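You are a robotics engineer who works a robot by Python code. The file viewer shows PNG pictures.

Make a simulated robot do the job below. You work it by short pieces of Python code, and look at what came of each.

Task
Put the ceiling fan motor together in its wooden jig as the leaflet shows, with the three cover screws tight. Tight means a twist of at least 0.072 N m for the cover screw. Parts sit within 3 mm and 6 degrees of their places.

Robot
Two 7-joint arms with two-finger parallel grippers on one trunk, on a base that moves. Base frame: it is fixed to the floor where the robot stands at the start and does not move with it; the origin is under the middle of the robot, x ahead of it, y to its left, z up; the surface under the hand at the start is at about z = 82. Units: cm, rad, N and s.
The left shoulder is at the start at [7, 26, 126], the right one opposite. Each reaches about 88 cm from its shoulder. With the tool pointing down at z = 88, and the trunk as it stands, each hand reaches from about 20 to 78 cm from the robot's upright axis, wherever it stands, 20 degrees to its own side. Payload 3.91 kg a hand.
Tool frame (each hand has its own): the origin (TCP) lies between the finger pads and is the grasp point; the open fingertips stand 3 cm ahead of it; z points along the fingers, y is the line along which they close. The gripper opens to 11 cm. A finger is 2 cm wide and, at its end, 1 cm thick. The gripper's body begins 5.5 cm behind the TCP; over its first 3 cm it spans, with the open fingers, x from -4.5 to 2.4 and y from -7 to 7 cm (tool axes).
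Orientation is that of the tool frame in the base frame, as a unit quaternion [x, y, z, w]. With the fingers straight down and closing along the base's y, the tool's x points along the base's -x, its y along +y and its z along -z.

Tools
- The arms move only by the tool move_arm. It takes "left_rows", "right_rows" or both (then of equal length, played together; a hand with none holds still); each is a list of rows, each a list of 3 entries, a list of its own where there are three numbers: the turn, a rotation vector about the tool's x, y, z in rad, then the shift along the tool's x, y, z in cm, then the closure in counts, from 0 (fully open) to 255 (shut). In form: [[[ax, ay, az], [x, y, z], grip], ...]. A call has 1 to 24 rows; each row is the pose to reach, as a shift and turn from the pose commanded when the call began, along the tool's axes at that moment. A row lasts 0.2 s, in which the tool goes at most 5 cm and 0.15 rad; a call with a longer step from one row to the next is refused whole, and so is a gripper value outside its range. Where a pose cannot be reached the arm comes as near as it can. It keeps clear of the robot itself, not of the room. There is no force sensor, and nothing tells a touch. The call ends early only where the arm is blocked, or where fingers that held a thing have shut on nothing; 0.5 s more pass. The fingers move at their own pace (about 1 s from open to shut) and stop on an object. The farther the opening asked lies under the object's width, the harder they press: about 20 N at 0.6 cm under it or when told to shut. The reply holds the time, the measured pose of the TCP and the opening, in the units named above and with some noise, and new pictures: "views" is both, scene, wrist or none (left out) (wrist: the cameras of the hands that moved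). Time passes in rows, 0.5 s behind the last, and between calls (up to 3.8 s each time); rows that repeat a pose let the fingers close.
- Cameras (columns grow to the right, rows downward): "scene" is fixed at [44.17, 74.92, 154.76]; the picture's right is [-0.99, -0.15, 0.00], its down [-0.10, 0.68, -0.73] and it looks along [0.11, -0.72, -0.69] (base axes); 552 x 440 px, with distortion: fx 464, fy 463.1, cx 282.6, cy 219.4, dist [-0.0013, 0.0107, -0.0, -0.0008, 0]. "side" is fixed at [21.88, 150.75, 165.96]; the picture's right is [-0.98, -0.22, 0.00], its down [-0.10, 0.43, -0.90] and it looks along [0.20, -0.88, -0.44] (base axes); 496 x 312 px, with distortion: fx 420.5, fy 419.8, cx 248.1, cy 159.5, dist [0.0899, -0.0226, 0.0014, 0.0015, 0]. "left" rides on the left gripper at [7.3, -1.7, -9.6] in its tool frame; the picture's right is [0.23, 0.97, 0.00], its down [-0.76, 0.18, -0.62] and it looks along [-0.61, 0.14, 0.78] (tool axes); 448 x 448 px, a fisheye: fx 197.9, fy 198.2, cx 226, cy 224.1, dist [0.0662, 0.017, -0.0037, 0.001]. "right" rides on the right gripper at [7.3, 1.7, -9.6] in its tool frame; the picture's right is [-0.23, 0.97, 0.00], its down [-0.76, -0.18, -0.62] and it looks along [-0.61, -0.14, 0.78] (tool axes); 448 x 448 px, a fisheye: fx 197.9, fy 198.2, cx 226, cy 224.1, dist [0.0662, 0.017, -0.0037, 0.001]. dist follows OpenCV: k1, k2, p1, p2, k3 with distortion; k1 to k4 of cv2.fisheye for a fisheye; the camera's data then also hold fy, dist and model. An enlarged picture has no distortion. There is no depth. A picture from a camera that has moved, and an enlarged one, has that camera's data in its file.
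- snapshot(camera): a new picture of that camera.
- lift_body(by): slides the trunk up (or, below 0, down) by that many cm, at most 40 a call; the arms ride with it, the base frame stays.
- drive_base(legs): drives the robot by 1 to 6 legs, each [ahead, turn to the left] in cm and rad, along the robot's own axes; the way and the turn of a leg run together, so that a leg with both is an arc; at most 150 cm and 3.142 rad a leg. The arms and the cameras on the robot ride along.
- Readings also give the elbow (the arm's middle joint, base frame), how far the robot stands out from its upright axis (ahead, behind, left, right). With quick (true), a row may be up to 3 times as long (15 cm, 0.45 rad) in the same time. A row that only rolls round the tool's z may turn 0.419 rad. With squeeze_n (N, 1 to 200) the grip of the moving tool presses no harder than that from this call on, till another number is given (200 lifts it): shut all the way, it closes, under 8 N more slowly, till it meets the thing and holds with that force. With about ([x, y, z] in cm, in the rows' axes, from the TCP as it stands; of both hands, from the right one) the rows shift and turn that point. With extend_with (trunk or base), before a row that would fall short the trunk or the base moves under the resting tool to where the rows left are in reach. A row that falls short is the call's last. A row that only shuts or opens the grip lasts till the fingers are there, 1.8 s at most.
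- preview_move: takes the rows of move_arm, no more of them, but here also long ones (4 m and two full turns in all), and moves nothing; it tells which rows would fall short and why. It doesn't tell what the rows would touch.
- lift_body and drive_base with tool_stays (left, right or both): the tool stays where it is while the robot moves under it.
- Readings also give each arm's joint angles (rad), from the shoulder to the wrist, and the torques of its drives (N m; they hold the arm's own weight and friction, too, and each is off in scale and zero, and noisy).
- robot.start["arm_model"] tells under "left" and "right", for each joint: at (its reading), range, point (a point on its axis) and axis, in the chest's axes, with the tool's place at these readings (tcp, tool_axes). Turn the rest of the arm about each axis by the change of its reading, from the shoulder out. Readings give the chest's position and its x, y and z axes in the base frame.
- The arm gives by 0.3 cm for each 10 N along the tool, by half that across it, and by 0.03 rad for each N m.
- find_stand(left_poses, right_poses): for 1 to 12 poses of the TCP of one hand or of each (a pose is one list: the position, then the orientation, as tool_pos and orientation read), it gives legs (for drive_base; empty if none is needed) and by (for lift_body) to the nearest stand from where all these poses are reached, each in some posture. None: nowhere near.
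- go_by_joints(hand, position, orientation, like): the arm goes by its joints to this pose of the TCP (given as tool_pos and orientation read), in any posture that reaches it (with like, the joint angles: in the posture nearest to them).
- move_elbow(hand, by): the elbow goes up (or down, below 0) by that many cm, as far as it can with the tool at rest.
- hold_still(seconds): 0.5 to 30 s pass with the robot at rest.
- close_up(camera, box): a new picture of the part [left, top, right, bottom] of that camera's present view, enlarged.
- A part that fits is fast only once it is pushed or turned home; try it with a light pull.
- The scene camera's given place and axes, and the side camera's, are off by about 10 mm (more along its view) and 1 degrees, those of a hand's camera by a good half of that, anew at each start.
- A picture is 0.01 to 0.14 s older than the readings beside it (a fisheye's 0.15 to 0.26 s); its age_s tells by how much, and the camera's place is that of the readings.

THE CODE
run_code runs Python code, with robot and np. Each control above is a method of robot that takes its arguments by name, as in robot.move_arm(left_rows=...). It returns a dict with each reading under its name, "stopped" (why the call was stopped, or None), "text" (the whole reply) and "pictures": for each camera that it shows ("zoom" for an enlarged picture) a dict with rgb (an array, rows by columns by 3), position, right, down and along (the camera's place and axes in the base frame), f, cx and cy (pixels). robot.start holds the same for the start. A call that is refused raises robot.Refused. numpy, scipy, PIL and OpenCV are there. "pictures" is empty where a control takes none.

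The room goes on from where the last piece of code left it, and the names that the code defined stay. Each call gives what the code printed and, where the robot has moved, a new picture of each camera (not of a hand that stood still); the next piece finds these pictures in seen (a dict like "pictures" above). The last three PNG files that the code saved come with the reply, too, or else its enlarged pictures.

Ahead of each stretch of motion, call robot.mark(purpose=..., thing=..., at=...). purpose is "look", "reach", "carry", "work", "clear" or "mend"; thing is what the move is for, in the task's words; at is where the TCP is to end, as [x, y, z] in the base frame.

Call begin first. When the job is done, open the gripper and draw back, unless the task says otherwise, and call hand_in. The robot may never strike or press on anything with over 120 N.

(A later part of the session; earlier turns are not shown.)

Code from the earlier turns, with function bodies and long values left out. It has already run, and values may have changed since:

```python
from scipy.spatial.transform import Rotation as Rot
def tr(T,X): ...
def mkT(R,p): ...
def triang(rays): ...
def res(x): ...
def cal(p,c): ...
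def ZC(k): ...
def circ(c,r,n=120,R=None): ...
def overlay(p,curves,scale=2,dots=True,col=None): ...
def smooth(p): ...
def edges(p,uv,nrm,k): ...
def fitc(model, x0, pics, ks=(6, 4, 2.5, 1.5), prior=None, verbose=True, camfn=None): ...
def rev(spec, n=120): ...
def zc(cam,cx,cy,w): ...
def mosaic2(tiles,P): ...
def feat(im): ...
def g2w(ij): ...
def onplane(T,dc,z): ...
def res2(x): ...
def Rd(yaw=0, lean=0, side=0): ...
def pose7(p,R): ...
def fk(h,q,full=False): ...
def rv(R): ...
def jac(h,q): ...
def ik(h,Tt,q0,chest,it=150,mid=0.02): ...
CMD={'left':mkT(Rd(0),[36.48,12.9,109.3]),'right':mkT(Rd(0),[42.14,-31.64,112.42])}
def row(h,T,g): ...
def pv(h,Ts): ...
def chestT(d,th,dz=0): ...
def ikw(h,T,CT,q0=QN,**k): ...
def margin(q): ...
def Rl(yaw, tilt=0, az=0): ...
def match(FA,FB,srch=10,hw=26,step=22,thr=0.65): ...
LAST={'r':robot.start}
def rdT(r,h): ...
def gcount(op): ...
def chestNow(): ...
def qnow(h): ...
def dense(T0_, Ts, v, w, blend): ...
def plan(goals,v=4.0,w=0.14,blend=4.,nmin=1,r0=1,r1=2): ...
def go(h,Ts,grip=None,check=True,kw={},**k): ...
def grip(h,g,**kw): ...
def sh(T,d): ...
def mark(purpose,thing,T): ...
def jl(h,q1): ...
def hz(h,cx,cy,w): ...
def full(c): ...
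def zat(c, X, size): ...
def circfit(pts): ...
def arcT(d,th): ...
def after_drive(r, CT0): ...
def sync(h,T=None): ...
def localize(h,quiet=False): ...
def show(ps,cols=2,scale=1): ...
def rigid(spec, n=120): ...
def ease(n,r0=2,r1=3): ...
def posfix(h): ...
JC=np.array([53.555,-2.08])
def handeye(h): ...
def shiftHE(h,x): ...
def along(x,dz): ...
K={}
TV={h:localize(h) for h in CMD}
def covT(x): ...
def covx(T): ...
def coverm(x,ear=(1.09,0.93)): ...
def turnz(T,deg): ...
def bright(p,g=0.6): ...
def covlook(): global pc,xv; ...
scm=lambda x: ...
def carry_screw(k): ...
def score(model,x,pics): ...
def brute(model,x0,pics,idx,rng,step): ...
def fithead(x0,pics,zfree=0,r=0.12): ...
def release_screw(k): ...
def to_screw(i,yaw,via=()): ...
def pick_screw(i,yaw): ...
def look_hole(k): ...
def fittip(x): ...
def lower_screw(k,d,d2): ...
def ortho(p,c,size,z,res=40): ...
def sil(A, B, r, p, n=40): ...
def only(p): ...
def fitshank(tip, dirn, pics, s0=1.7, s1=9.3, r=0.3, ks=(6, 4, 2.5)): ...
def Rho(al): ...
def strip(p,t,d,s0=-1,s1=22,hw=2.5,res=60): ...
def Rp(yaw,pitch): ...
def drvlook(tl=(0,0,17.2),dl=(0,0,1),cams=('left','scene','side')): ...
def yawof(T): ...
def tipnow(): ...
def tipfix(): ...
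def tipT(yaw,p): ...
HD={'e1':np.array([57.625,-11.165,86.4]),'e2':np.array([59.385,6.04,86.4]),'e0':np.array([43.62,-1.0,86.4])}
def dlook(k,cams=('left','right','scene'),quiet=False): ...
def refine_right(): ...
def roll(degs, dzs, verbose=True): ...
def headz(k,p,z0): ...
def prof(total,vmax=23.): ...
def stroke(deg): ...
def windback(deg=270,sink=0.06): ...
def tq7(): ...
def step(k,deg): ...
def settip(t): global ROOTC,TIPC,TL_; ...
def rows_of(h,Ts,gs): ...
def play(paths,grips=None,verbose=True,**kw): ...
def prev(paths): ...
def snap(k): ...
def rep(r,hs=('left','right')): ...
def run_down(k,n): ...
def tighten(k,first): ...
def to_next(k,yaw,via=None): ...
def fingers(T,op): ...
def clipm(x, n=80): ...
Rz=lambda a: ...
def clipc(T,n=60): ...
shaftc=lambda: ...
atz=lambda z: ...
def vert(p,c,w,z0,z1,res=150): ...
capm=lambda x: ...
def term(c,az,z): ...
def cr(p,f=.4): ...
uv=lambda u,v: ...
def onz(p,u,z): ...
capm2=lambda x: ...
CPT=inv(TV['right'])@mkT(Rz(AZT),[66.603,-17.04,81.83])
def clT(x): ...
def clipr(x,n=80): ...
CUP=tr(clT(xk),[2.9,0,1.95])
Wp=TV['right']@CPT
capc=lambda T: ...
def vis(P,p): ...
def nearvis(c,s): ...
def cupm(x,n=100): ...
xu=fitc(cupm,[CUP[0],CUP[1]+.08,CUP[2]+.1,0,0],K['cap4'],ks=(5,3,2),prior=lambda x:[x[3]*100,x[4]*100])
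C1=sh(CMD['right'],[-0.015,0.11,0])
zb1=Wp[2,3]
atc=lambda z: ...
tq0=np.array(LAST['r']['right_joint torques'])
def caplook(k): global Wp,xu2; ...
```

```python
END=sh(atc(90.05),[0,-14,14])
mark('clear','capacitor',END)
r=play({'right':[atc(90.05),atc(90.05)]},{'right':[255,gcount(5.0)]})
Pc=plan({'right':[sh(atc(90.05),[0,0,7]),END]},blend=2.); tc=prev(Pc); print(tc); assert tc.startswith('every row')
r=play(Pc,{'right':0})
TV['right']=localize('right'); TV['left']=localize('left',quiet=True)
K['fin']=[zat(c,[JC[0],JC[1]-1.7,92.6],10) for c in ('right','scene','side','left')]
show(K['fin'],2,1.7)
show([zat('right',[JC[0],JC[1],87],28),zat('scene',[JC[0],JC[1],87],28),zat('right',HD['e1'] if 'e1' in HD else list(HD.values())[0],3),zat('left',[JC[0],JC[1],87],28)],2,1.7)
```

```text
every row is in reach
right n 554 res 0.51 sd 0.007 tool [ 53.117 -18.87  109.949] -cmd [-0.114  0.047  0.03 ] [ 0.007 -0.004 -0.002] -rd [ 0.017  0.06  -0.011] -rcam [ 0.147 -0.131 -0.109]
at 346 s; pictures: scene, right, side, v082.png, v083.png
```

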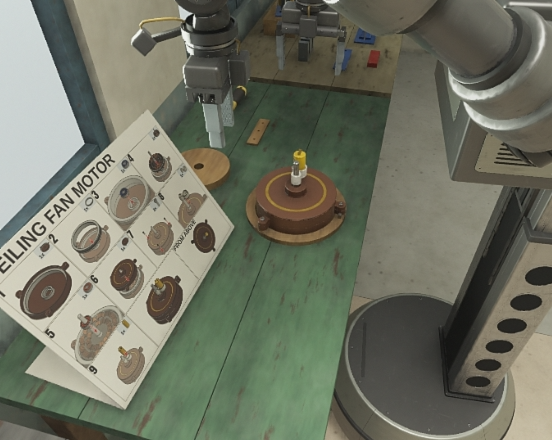

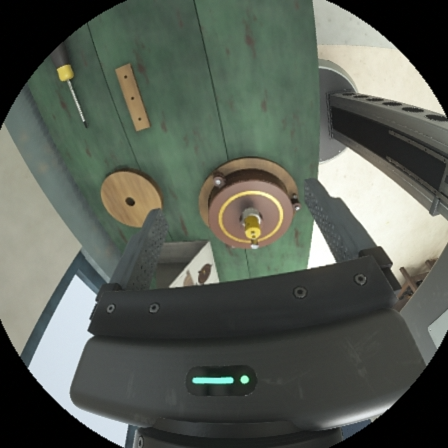

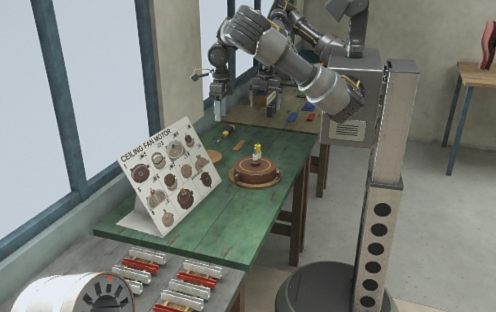

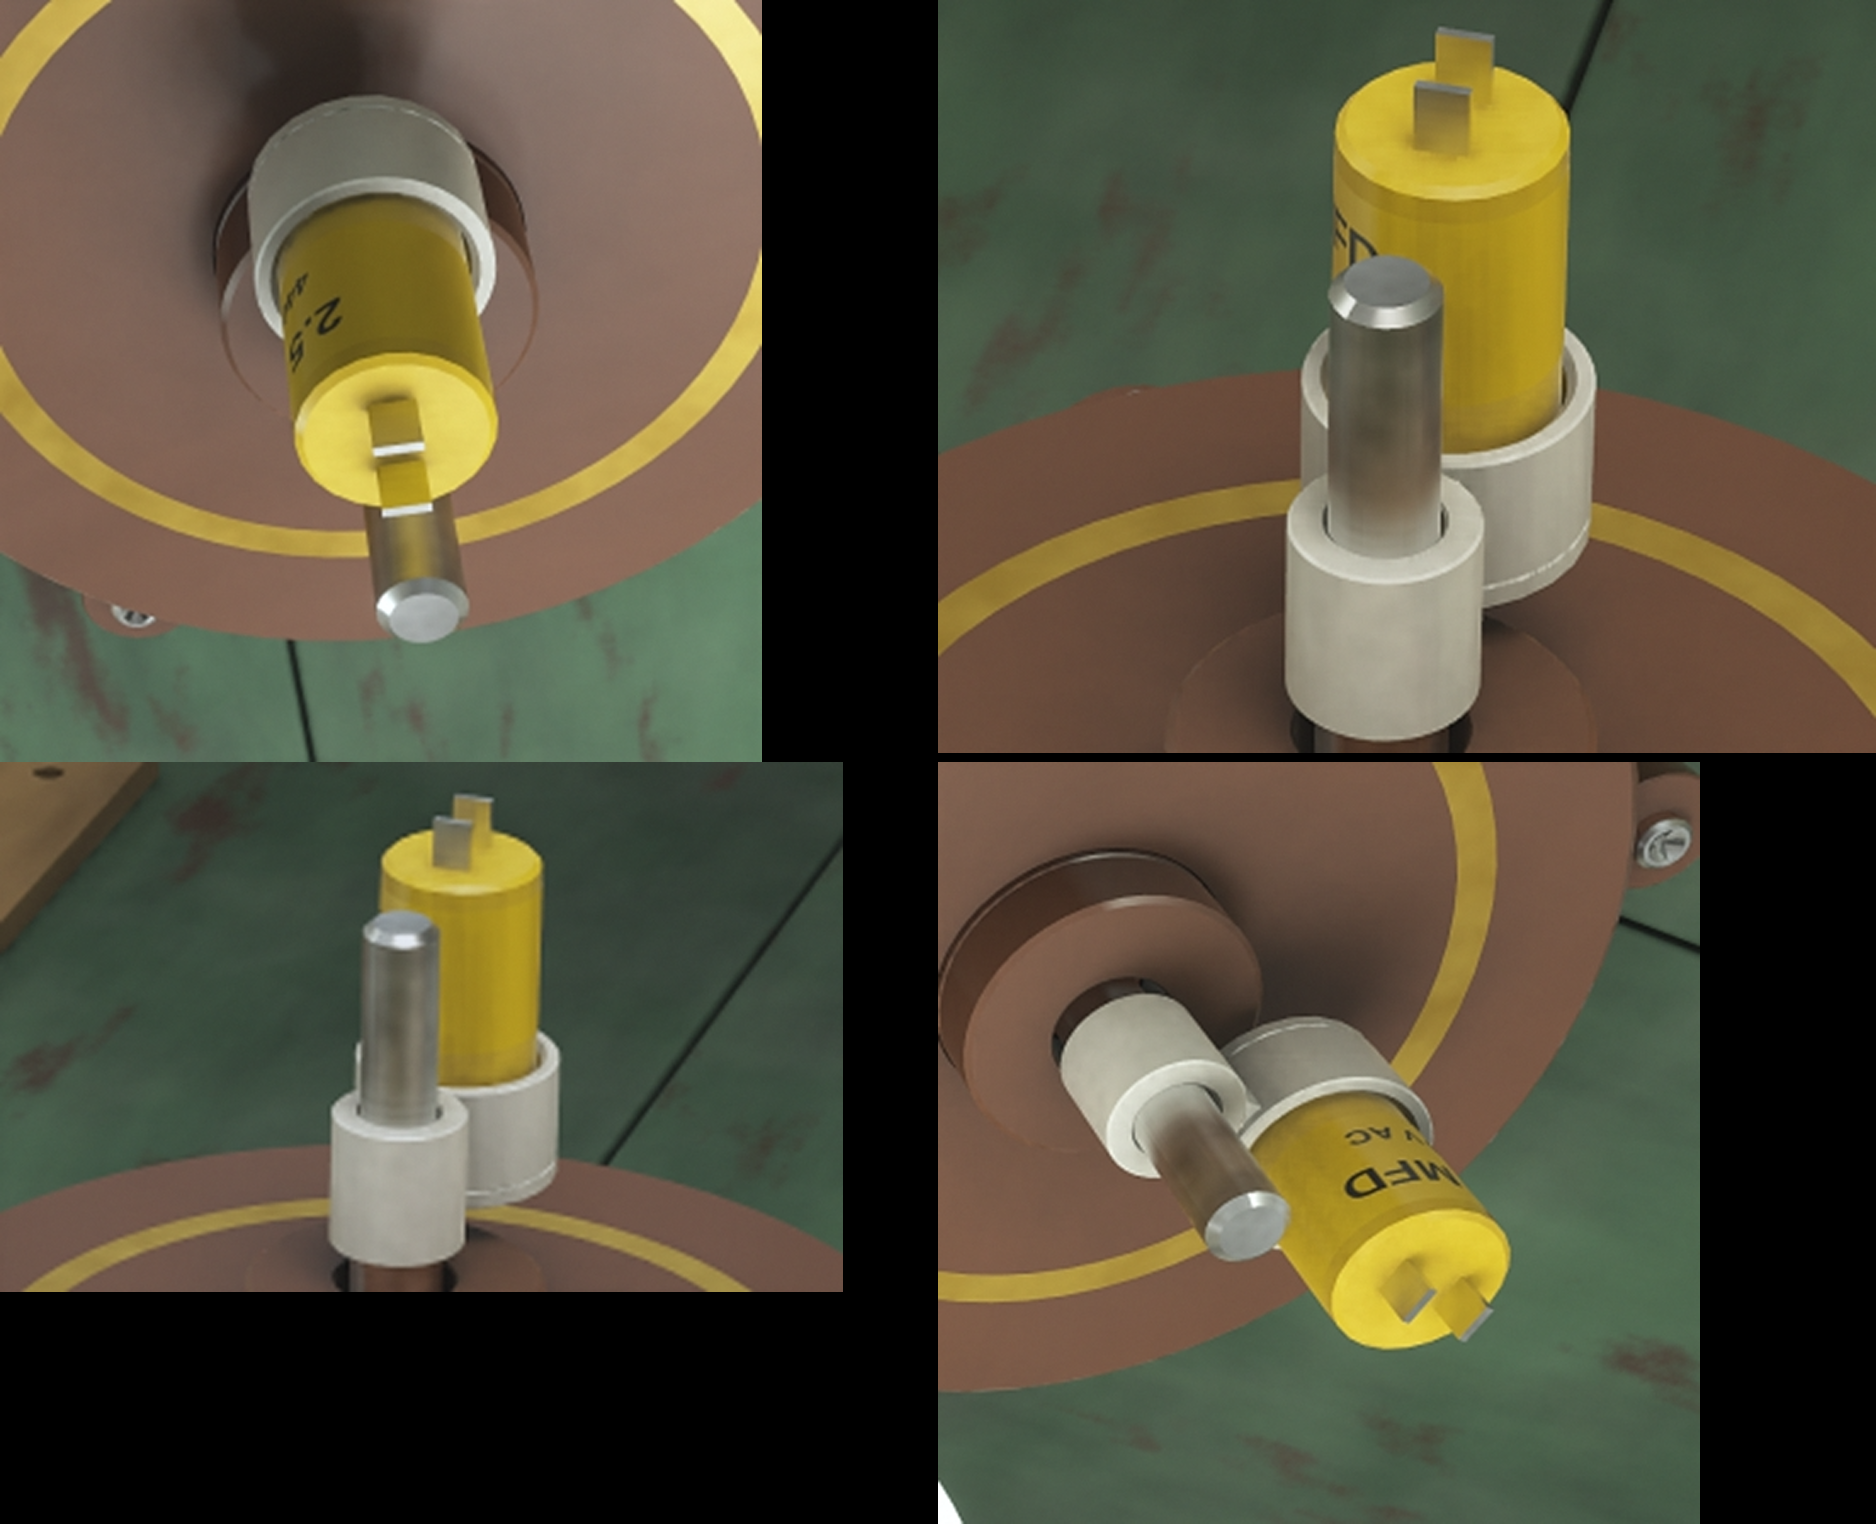

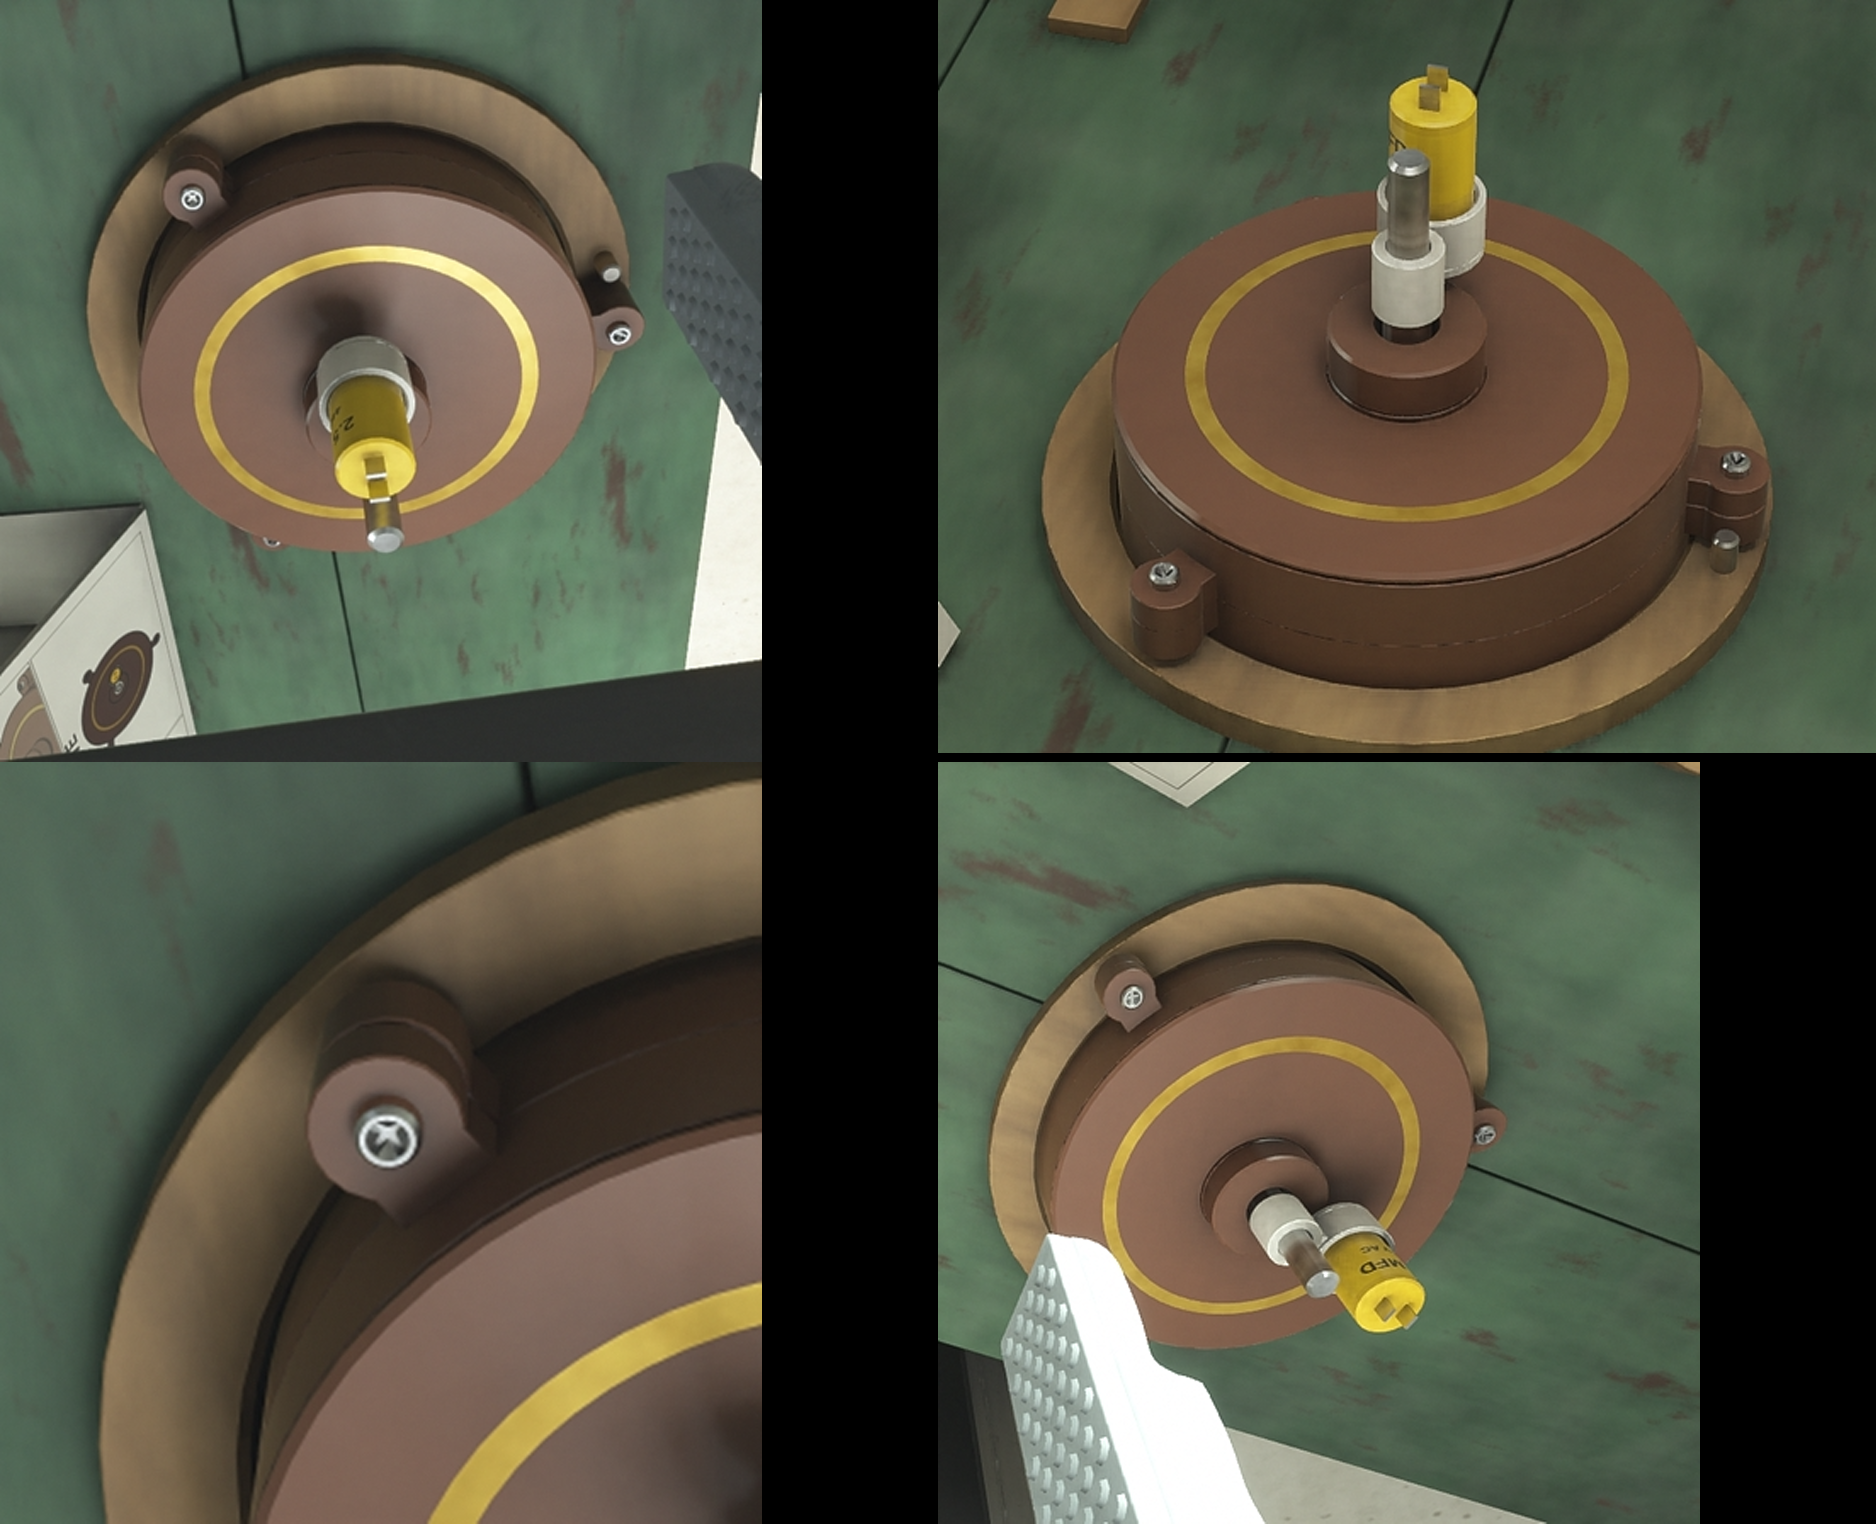

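```python
topm=lambda x:[(circ(x[:3],1.15,80),np.array(x[:3]),1),(circ([x[0],x[1],x[2]-.1],1.25,80),np.array(x[:3]),1)]
topo=lambda x:[(circ([x[0],x[1],x[2]-.08],1.24,80),np.array(x[:3]),0)]
x0=brute(topo,[53.22,-4.95,95.1],K['fin'],(0,1,2),(.15,.2,.1),(.05,.05,.05))
xt=fitc(topo,x0,K['fin'],ks=(4,3,2))
Wp=mkT(np.eye(3),[xt[0],xt[1],90.1])
xu2=fitc(lambda x:[cupm(x)[0],cupm(x)[2]],xu,K['fin'],ks=(4,3,2),prior=lambda x:[x[3]*100,x[4]*100])
nom=np.array(JC[:2])+2.85*np.array([np.cos(np.radians(-95.9)),np.sin(np.radians(-95.9))])
print('cap top - nominal',xt[:2]-nom,'cup - nominal',xu2[:2]-nom,'cup az',np.degrees(np.arctan2(xu2[1]-JC[1],xu2[0]-JC[0])),'cap lean',np.degrees(np.linalg.norm(xt[:2]-xu2[:2])/(xt[2]-xu2[2])),'cup tilt',np.degrees(xu2[3:]))
a=[robot.start['pictures'][c]['rgb'] for c in ('scene','side')]; b=[robot.snapshot(camera=c)['pictures'][c]['rgb'] for c in ('scene','side')]
show([a[0],b[0],a[1],b[1]],2,1.7)
print(r['left_opening'],r['right_opening'])
```

```text
n 291 med 0.85 [53.249 -4.966 95.084]
n 279 med 0.46 [53.228 -4.849 91.808  0.021 -0.004]
cap top - nominal [-0.013 -0.051] cup - nominal [-0.034  0.066] cup az -96.7365904622449 cap lean 2.075884628283421 cup tilt [ 1.19  -0.255]
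4.5 10.99
at 346 s; pictures: v084.png
```

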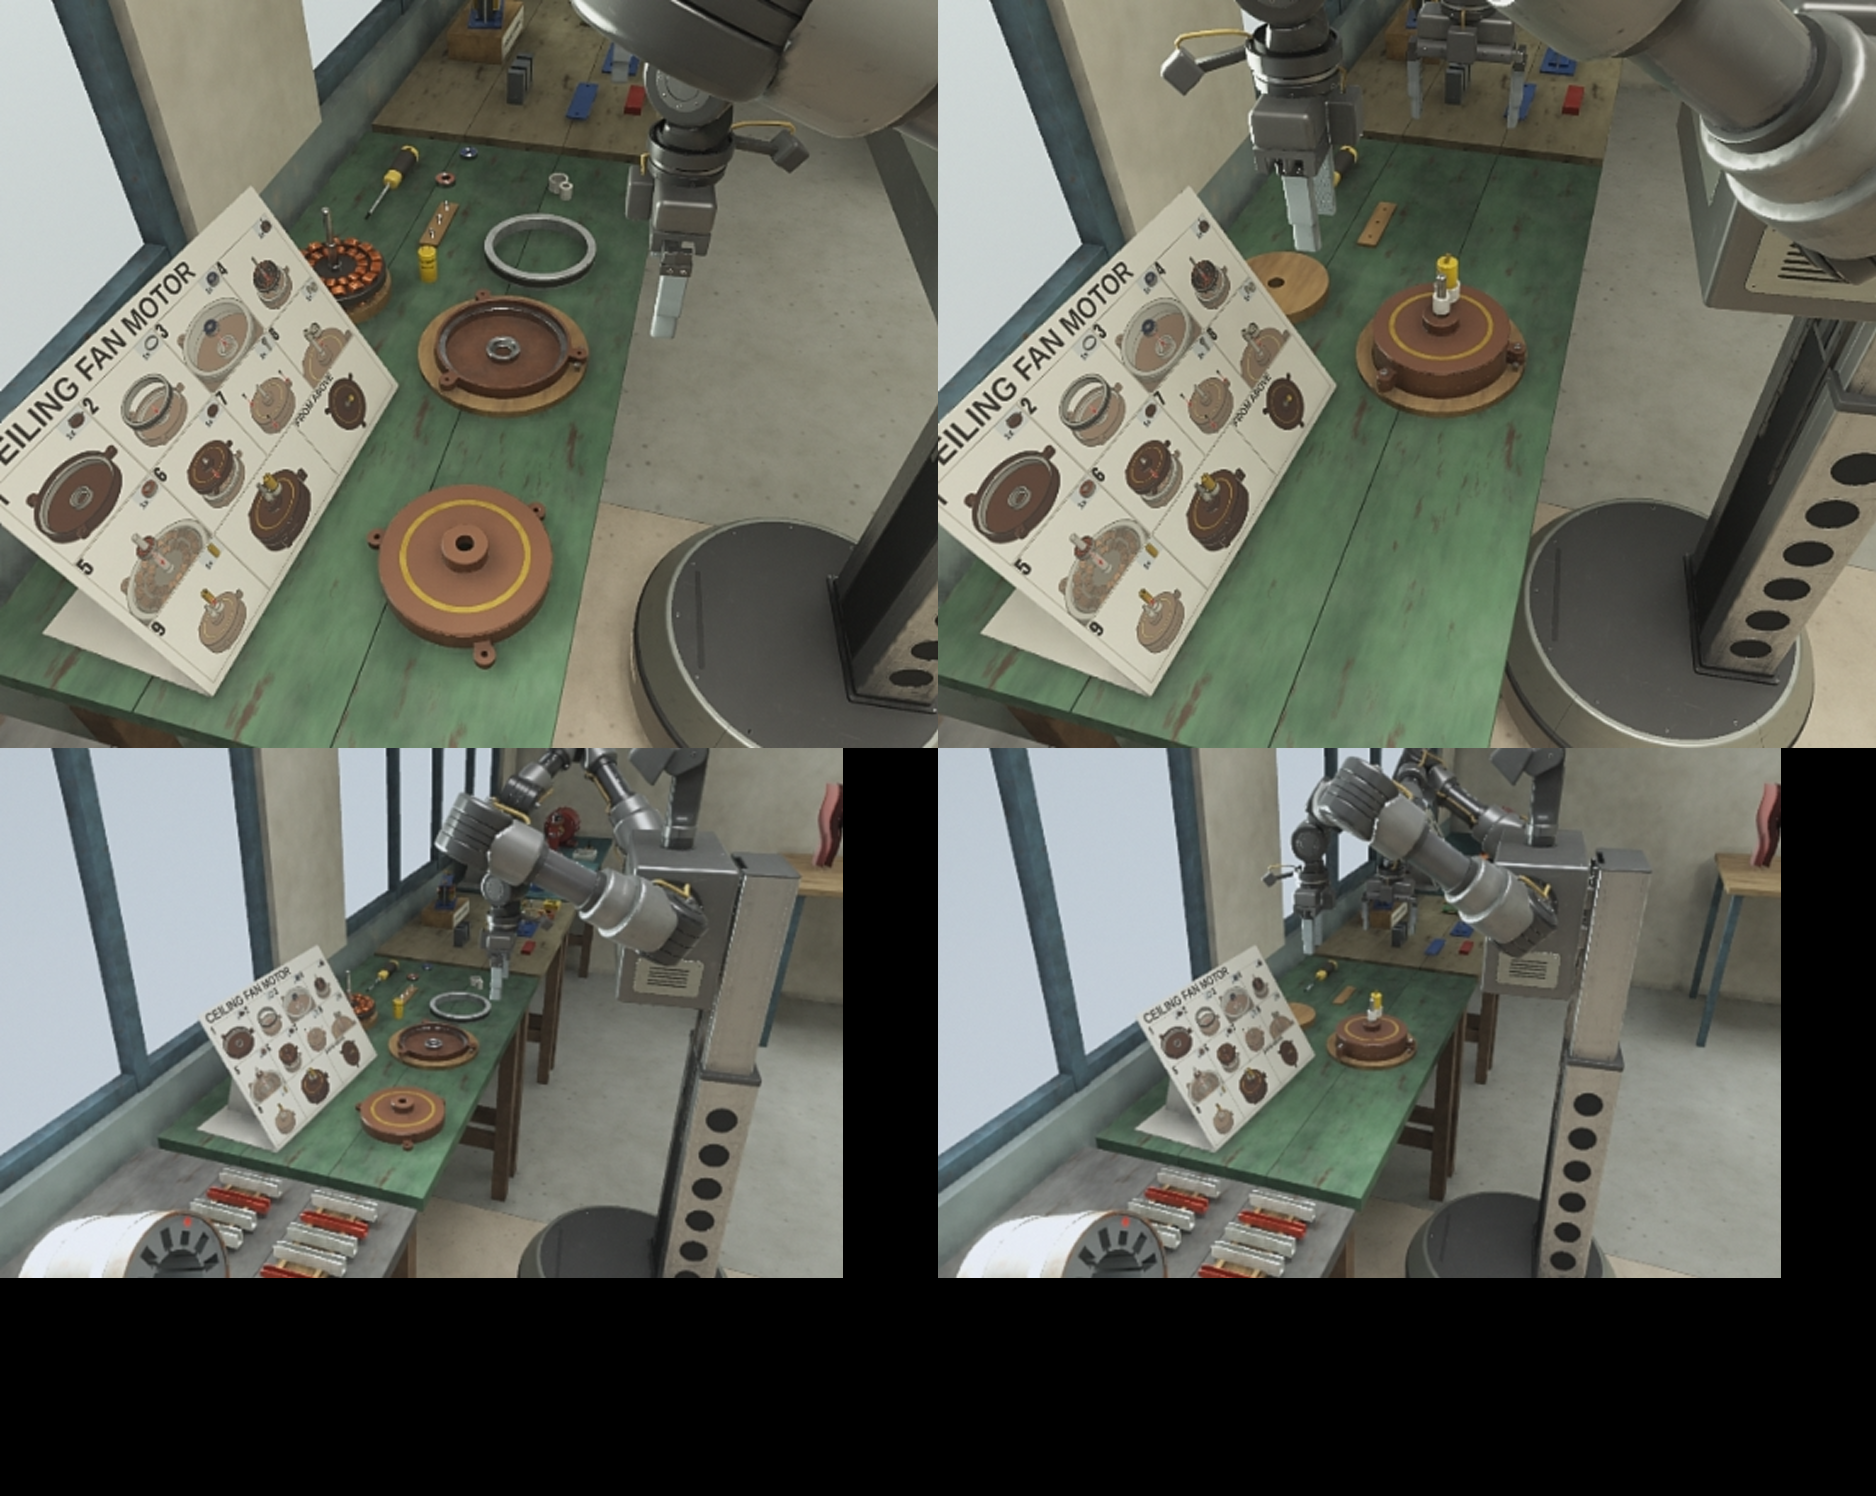

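Request:
hand_in()

```text
Handed in.
```

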